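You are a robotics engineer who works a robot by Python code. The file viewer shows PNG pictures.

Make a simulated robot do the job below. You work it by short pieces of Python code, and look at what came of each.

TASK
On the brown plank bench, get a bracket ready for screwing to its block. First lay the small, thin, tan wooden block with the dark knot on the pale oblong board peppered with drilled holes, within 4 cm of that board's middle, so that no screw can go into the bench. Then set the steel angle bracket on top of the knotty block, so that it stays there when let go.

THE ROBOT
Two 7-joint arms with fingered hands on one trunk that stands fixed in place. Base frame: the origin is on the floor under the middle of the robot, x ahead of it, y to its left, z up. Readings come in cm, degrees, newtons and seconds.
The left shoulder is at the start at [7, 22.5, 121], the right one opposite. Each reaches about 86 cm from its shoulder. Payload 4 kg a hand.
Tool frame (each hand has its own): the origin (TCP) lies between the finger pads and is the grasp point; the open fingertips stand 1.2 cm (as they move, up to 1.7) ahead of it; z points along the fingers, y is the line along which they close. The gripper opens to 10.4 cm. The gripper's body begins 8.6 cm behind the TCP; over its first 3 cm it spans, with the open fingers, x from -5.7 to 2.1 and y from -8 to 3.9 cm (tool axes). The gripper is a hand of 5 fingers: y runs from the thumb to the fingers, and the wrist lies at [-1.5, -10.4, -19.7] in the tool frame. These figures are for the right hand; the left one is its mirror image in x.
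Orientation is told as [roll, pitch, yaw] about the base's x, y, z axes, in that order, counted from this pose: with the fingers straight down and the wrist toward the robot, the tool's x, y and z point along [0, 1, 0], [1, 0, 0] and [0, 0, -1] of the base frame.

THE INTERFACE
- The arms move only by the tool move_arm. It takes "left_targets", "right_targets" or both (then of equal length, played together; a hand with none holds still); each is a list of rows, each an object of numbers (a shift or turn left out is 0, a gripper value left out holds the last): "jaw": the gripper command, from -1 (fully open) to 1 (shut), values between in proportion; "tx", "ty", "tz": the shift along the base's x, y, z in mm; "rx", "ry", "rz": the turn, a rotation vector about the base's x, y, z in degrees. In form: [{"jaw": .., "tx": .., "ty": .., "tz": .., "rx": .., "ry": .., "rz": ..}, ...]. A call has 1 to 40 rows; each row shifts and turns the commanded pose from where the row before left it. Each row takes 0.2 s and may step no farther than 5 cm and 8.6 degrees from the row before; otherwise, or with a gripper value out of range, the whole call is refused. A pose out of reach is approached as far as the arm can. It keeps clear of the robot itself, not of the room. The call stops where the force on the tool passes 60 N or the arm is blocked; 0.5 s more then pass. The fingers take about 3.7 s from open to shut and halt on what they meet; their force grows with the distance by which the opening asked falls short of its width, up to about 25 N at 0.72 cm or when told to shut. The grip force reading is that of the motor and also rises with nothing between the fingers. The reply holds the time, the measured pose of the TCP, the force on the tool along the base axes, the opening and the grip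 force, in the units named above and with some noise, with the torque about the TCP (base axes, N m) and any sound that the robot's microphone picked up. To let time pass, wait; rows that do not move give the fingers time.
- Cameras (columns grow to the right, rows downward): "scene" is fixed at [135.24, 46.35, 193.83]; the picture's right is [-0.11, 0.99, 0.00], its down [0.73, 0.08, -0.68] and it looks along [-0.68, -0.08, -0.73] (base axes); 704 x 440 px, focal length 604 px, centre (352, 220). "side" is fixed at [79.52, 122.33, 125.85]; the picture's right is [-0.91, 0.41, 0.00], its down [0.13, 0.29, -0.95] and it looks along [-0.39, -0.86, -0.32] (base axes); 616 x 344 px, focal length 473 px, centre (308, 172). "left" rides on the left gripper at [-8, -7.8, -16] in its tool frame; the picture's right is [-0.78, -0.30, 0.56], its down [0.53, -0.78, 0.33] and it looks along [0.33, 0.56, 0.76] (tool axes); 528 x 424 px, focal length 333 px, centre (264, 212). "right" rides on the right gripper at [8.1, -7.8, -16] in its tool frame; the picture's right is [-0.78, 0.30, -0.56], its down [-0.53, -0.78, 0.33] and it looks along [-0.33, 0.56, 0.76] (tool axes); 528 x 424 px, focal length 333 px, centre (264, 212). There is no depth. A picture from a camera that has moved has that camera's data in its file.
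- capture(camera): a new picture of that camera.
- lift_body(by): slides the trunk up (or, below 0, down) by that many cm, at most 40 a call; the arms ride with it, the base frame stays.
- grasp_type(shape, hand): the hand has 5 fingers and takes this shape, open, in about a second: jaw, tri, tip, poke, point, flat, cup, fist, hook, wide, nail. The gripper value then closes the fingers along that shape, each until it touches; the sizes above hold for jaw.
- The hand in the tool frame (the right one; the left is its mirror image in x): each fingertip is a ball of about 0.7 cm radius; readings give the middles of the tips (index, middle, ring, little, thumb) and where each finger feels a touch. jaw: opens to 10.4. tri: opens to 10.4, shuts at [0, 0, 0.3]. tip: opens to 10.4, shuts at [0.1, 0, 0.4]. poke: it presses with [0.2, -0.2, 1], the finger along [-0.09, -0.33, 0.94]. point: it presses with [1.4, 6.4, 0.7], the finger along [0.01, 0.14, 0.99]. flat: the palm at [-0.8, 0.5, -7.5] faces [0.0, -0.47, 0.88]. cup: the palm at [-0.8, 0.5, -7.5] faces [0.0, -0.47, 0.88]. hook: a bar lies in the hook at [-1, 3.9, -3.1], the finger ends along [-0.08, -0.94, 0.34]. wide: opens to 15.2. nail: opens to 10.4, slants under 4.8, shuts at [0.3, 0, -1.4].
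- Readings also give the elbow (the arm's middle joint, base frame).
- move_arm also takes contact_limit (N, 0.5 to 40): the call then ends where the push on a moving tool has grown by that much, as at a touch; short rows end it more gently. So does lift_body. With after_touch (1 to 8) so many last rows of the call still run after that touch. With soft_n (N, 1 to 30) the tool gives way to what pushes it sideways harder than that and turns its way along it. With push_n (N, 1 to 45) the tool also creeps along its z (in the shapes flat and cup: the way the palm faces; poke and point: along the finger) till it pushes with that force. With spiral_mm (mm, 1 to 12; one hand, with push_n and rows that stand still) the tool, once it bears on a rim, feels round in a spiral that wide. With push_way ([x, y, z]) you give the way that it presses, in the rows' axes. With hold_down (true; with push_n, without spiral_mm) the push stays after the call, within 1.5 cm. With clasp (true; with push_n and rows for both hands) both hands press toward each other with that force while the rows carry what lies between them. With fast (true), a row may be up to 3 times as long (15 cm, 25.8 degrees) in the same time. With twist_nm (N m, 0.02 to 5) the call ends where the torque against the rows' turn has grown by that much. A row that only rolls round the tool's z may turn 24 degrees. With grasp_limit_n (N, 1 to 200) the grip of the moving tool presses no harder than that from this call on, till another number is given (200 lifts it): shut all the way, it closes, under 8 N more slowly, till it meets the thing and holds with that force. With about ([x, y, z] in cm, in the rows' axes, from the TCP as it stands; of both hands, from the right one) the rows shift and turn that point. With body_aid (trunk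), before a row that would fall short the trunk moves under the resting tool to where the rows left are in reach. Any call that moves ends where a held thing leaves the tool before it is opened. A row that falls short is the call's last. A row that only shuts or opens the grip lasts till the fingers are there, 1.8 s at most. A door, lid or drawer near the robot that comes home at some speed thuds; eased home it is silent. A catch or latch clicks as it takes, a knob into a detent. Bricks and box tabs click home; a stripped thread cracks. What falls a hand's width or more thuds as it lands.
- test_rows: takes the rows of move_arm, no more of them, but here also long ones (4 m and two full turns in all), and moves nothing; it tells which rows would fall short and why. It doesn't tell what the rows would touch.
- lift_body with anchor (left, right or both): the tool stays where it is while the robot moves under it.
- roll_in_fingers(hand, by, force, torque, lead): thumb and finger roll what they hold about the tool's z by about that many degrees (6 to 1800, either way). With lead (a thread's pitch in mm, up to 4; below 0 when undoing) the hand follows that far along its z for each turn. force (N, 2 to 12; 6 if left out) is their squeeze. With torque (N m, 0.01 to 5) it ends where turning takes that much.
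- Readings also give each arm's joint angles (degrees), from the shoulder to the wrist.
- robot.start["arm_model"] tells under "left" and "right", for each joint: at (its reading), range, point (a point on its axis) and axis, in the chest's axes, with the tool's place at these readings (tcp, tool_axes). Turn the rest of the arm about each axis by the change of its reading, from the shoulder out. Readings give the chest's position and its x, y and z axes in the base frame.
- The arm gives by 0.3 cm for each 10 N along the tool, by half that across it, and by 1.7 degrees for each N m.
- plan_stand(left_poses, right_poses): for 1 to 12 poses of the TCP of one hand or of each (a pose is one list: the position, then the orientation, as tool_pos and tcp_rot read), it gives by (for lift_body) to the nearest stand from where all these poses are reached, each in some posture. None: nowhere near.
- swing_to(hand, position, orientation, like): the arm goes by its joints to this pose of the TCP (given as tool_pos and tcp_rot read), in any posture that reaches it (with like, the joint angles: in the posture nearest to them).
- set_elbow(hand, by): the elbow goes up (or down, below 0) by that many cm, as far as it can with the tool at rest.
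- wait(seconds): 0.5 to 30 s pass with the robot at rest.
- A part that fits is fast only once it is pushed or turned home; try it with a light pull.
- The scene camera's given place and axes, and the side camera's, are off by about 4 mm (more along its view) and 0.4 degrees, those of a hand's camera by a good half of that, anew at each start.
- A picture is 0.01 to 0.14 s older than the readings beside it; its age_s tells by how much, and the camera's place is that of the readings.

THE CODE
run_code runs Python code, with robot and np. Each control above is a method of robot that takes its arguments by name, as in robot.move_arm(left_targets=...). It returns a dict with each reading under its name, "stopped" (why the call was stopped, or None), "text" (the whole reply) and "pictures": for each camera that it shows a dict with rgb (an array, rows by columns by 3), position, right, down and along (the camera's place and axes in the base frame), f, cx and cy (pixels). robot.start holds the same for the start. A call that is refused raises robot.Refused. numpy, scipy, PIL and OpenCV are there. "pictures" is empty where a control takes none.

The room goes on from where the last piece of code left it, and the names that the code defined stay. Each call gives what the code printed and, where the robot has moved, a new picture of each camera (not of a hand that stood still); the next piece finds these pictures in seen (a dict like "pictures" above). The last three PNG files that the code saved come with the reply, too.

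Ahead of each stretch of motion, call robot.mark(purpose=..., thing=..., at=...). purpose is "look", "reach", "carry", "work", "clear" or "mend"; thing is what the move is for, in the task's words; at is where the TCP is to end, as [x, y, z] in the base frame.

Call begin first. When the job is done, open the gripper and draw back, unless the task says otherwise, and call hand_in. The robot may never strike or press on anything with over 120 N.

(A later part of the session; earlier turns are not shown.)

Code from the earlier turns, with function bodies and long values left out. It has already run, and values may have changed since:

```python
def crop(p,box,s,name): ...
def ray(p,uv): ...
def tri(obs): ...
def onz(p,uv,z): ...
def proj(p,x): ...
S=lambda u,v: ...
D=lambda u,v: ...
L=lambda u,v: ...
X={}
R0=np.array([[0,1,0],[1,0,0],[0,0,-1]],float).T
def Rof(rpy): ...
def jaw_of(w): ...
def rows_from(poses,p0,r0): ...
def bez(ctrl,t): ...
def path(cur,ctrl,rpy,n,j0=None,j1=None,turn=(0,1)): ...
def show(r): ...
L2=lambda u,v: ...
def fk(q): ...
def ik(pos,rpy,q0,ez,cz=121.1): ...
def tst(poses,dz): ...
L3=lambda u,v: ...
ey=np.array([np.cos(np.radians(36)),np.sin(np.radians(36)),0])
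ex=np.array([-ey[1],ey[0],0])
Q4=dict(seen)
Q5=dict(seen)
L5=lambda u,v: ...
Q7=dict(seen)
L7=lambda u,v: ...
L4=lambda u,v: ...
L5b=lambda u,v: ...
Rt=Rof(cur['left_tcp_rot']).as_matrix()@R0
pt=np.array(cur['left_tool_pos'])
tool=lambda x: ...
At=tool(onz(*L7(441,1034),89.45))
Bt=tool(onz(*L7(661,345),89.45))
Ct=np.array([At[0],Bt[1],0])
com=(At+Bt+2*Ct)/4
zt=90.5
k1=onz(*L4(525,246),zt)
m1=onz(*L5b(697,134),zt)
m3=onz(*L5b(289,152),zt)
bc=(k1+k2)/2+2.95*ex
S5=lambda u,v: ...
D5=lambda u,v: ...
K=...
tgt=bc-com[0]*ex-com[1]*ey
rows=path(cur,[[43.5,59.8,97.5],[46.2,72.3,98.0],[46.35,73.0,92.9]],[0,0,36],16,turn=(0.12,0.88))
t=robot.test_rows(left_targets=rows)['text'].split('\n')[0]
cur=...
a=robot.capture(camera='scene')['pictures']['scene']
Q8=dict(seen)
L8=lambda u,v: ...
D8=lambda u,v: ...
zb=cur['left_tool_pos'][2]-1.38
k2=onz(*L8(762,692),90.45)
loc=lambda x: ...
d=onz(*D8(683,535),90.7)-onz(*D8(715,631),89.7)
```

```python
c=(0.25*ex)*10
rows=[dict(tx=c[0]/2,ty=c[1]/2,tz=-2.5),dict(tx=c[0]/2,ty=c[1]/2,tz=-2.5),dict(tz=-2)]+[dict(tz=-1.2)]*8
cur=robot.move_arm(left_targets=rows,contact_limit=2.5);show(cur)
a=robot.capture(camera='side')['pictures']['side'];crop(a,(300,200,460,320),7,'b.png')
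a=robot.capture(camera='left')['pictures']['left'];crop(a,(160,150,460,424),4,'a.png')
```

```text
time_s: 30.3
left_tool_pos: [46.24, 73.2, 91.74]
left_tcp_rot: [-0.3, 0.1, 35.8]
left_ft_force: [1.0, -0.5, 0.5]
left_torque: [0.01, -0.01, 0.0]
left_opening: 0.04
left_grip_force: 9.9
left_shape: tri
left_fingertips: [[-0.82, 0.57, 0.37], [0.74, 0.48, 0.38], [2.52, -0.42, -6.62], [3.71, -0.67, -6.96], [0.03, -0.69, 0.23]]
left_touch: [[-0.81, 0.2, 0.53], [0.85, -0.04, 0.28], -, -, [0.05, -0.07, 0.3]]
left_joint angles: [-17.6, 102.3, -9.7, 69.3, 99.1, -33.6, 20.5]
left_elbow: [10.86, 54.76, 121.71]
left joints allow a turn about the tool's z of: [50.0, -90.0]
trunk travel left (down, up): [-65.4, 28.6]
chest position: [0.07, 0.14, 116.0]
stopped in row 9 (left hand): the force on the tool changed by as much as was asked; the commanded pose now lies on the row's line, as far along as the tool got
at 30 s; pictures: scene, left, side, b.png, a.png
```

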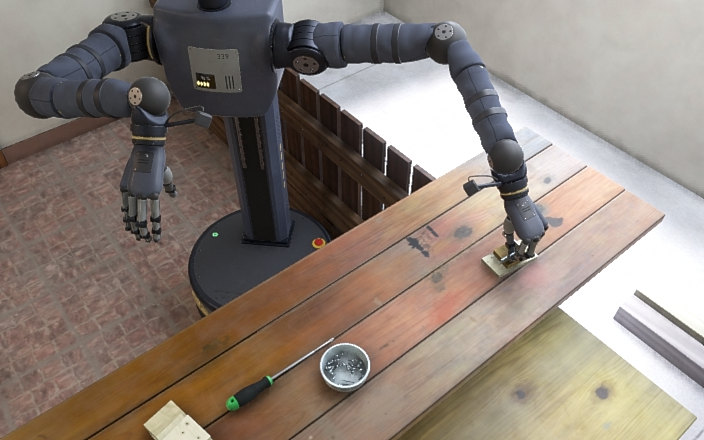

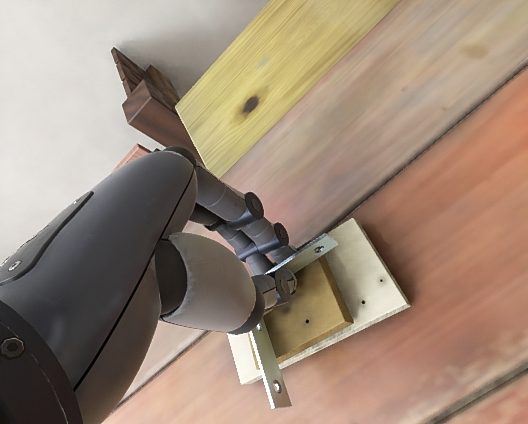

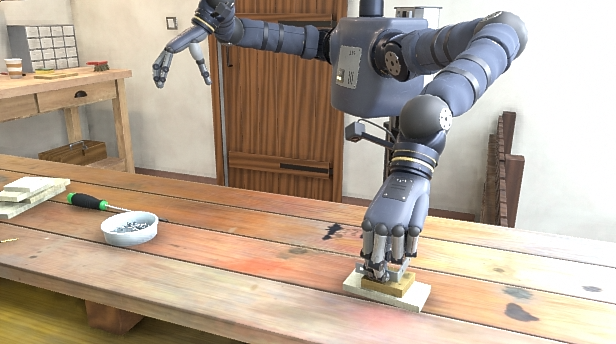

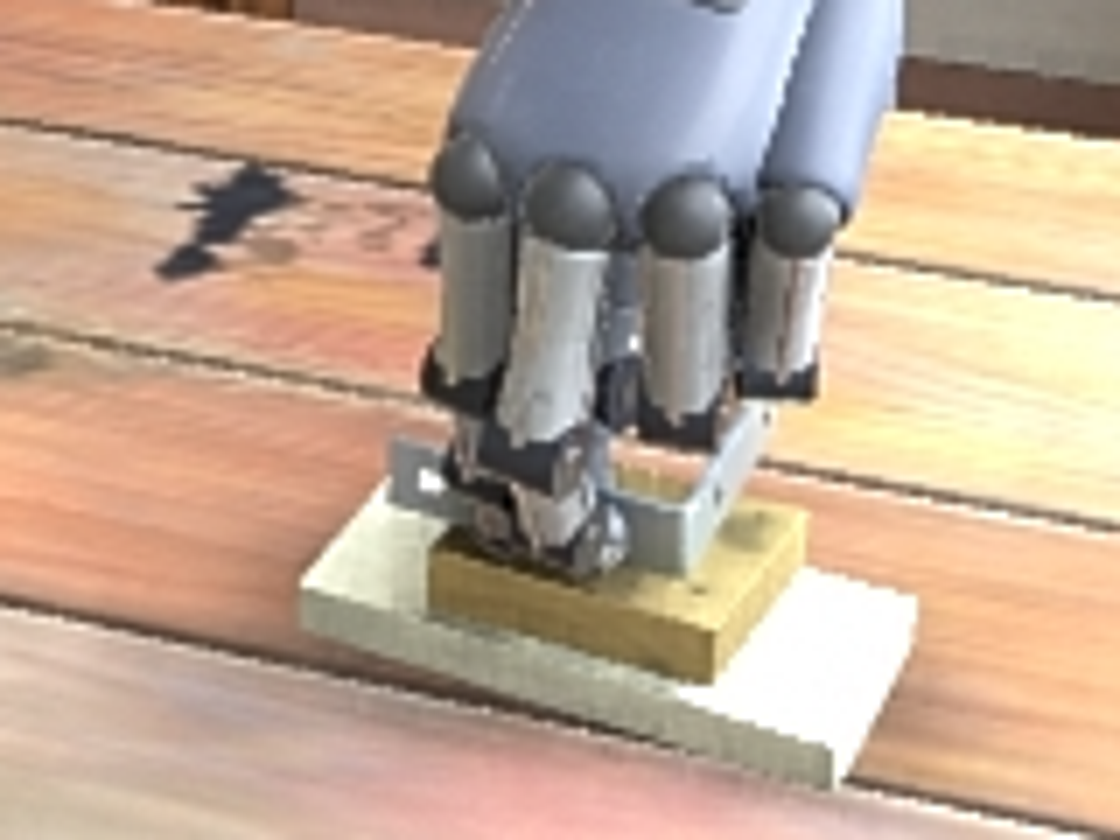

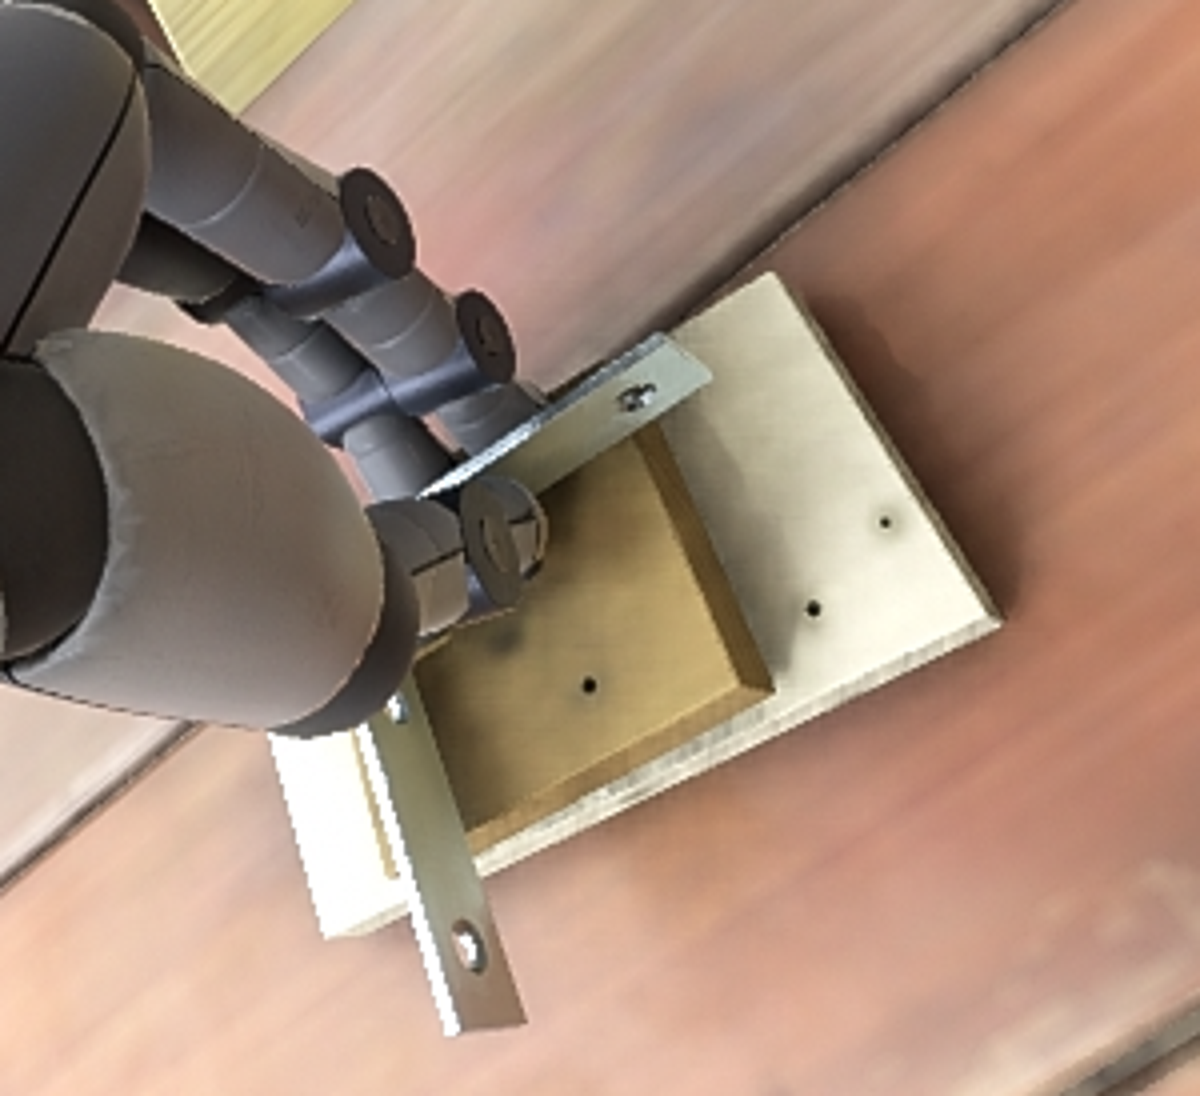

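```python
robot.mark(purpose='clear',thing='steel angle bracket',at=[42.5,66.0,107.0])
cur=robot.move_arm(left_targets=[dict(jaw=jaw_of(2.4))]);print(cur['left_opening'],cur.get('left_touch'),cur['stopped'])
rows=path(cur,[[46.24,73.2,99],[46.0,72.8,103],[42.5,66.0,107.0]],[0,0,34],11)
for i,r in enumerate(rows): r['jaw']=jaw_of(float(np.interp(i,[1,10],[2.4,7.5])))
t=robot.test_rows(left_targets=rows)['text'].split('\n')[0];print(t)
if t.startswith('every') and cur['left_opening']>1.7 and not cur.get('left_touch'):
    cur=robot.move_arm(left_targets=rows);show(cur)
a=robot.capture(camera='side')['pictures']['side'];crop(a,(300,200,460,320),7,'b.png')
a=robot.capture(camera='scene')['pictures']['scene'];crop(a,(430,190,590,310),7,'c.png')
```

```text
2.5 [None, None, None, None, [-0.44, -2.41, 1.21]] None
every row is in reach
at 32 s; pictures: scene, left, side, b.png, c.png
```

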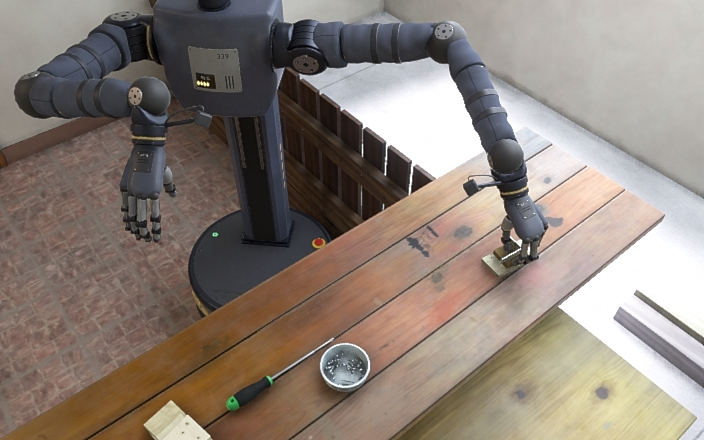

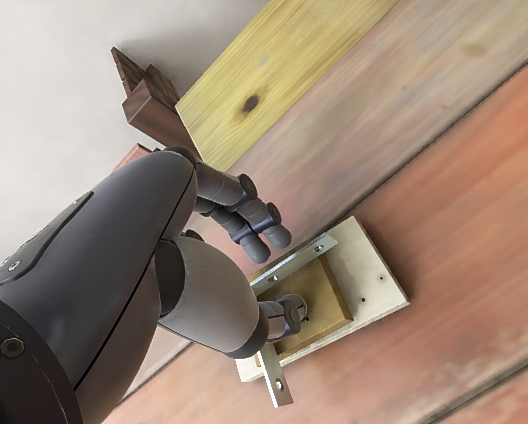

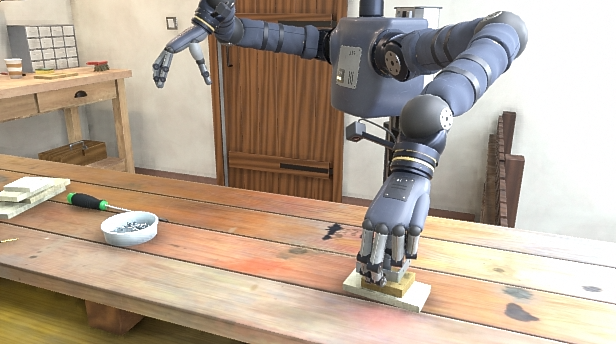

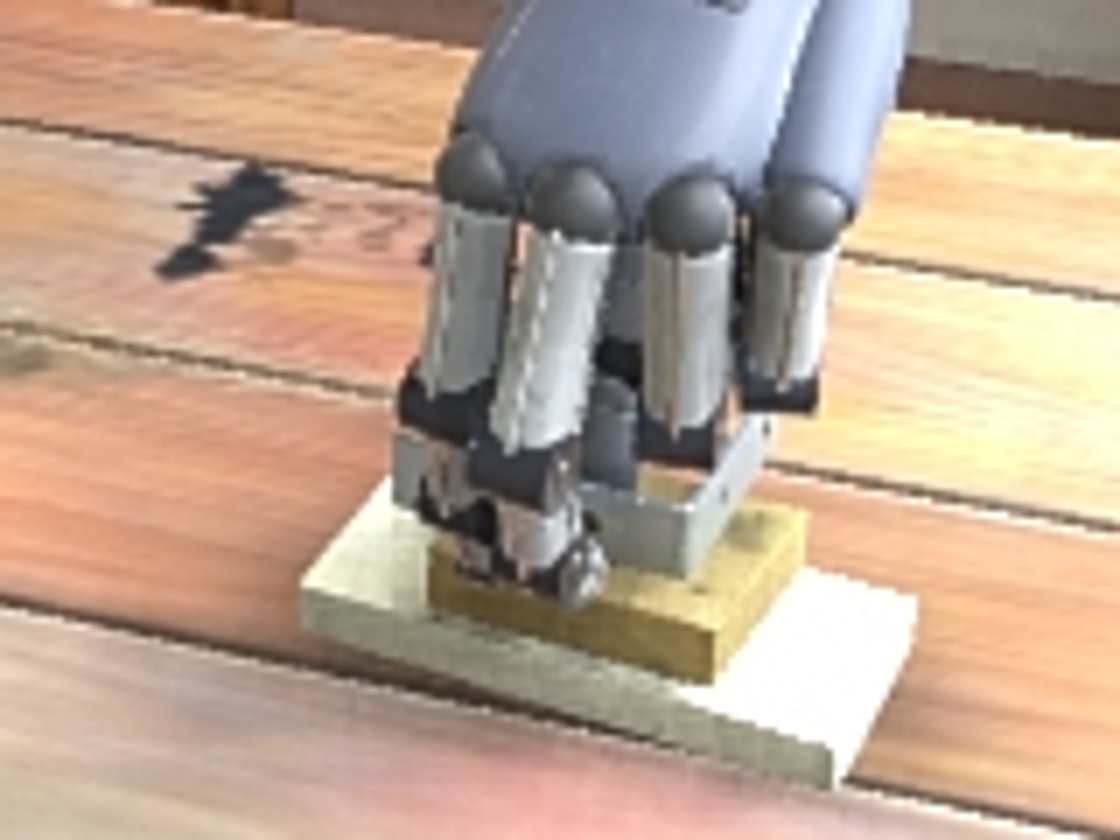

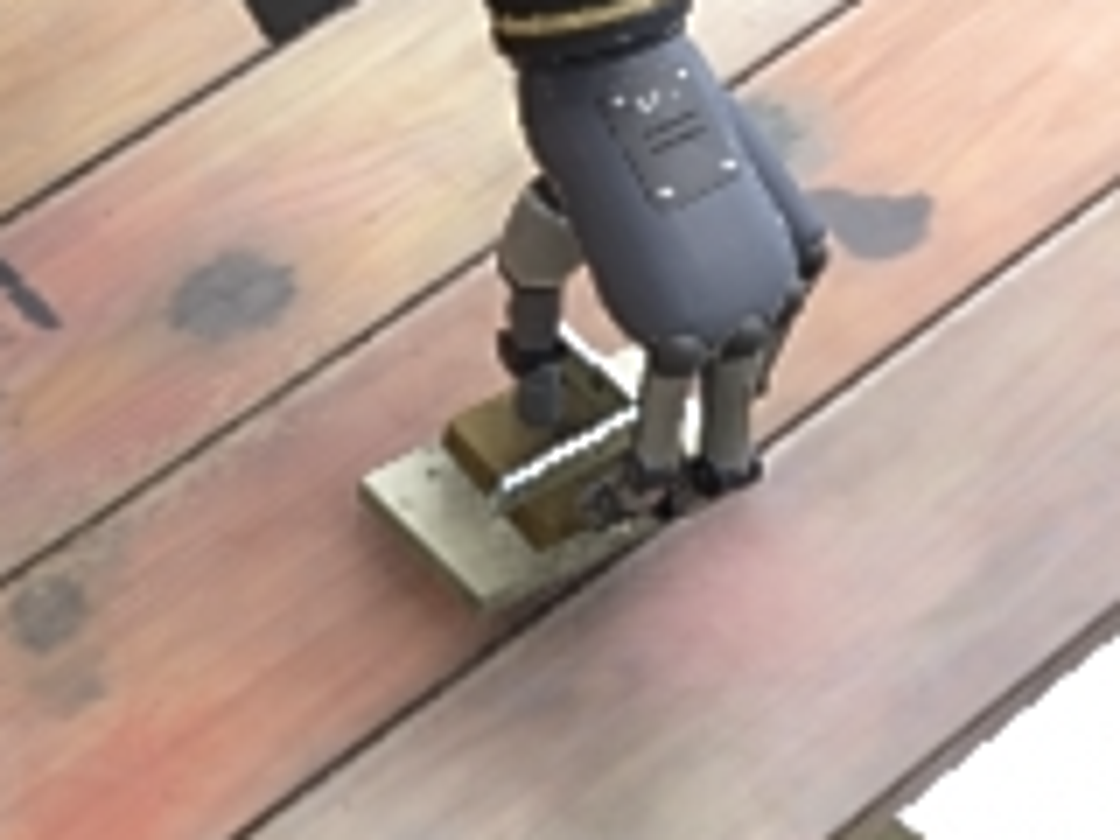

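```python
for i,r in enumerate(rows): r['jaw']=jaw_of(float(np.interp(i,[2,10],[2.4,7.5])))
cur=robot.move_arm(left_targets=rows);show(cur)
a=robot.capture(camera='side')['pictures']['side'];crop(a,(300,200,460,320),7,'b.png')
a=robot.capture(camera='scene')['pictures']['scene'];crop(a,(430,190,590,310),7,'c.png')
```

```text
time_s: 34.4
left_tool_pos: [42.46, 66.05, 107.03]
left_tcp_rot: [0.2, -0.2, 34.5]
left_ft_force: [-0.8, -0.4, 0.8]
left_torque: [-0.01, 0.0, -0.01]
left_opening: 7.5
left_grip_force: 0.1
left_shape: tri
left_fingertips: [[-0.87, 4.43, 0.45], [0.93, 4.41, 0.32], [2.45, -0.8, -5.55], [3.66, -0.79, -6.25], [-0.03, -4.48, 0.31]]
left_joint angles: [14.4, 122.9, -32.5, 90.2, 106.8, -42.0, 25.6]
left_elbow: [4.55, 50.71, 132.72]
left joints allow a turn about the tool's z of: [100.0, -140.0]
trunk travel left (down, up): [-65.4, 28.6]
chest position: [0.05, 0.13, 115.97]
at 34 s; pictures: scene, left, side, b.png, c.png
```

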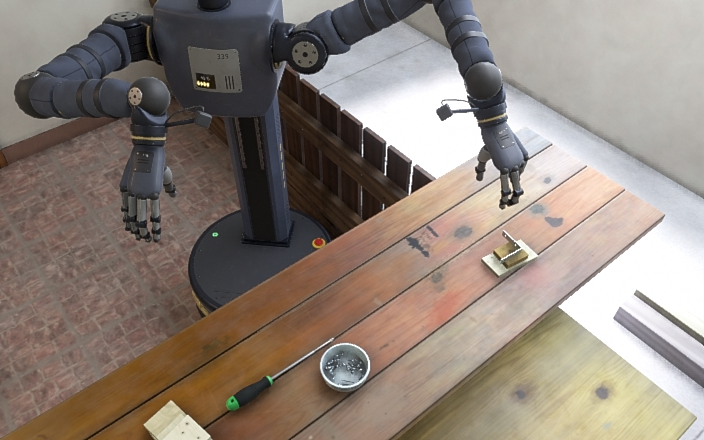

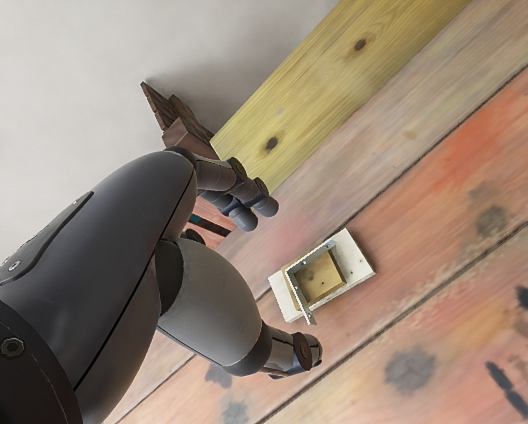

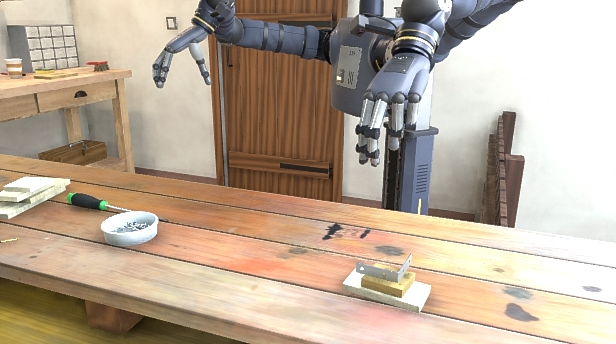

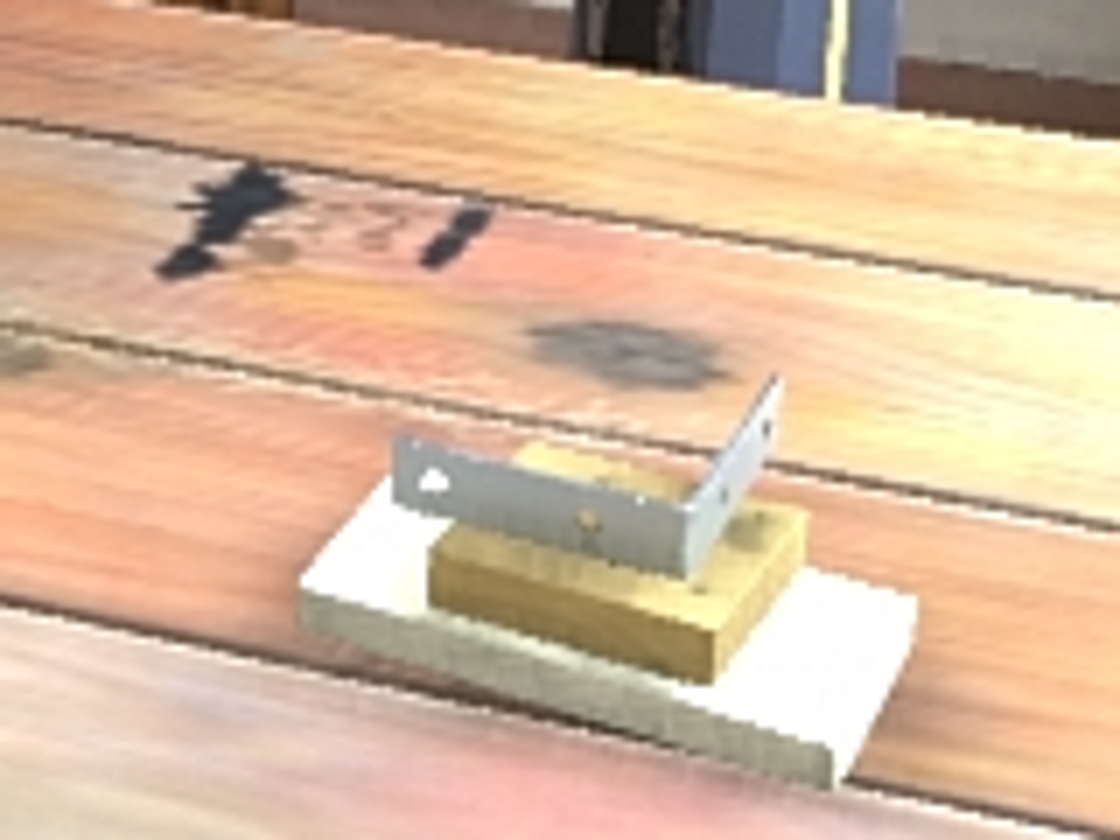

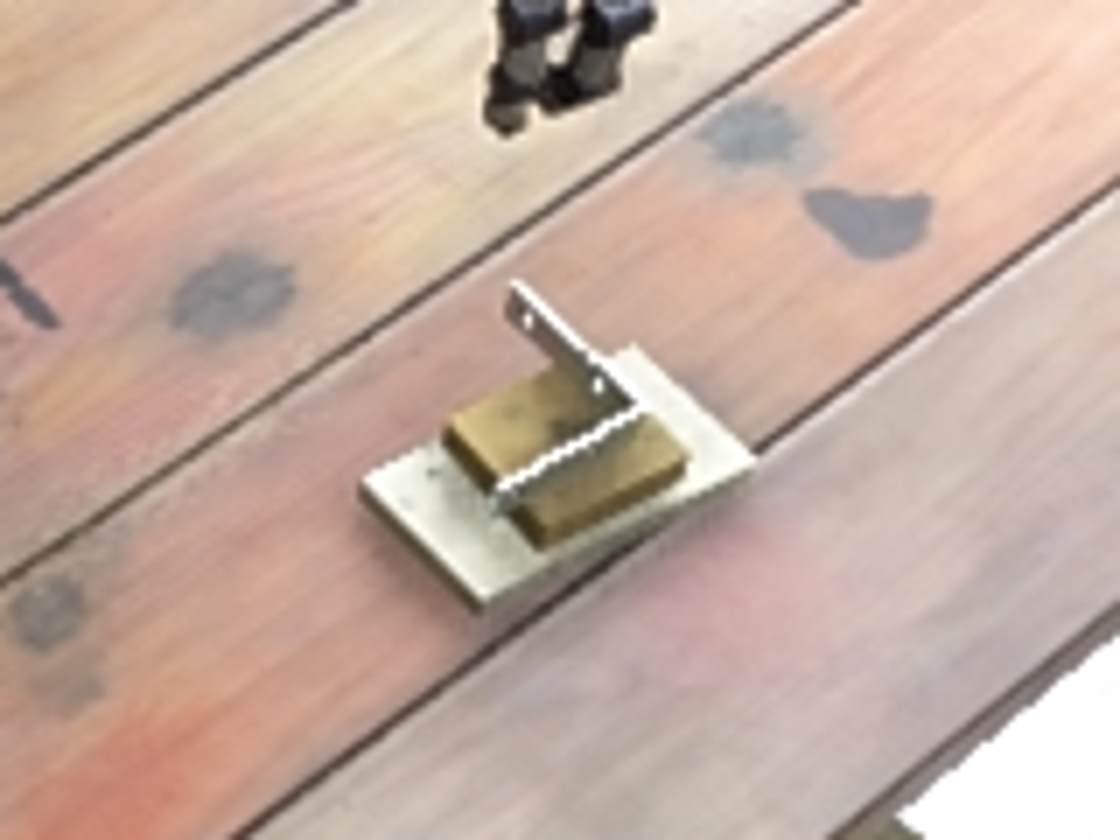

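Request:
hand_in()

```text
Handed in.
```

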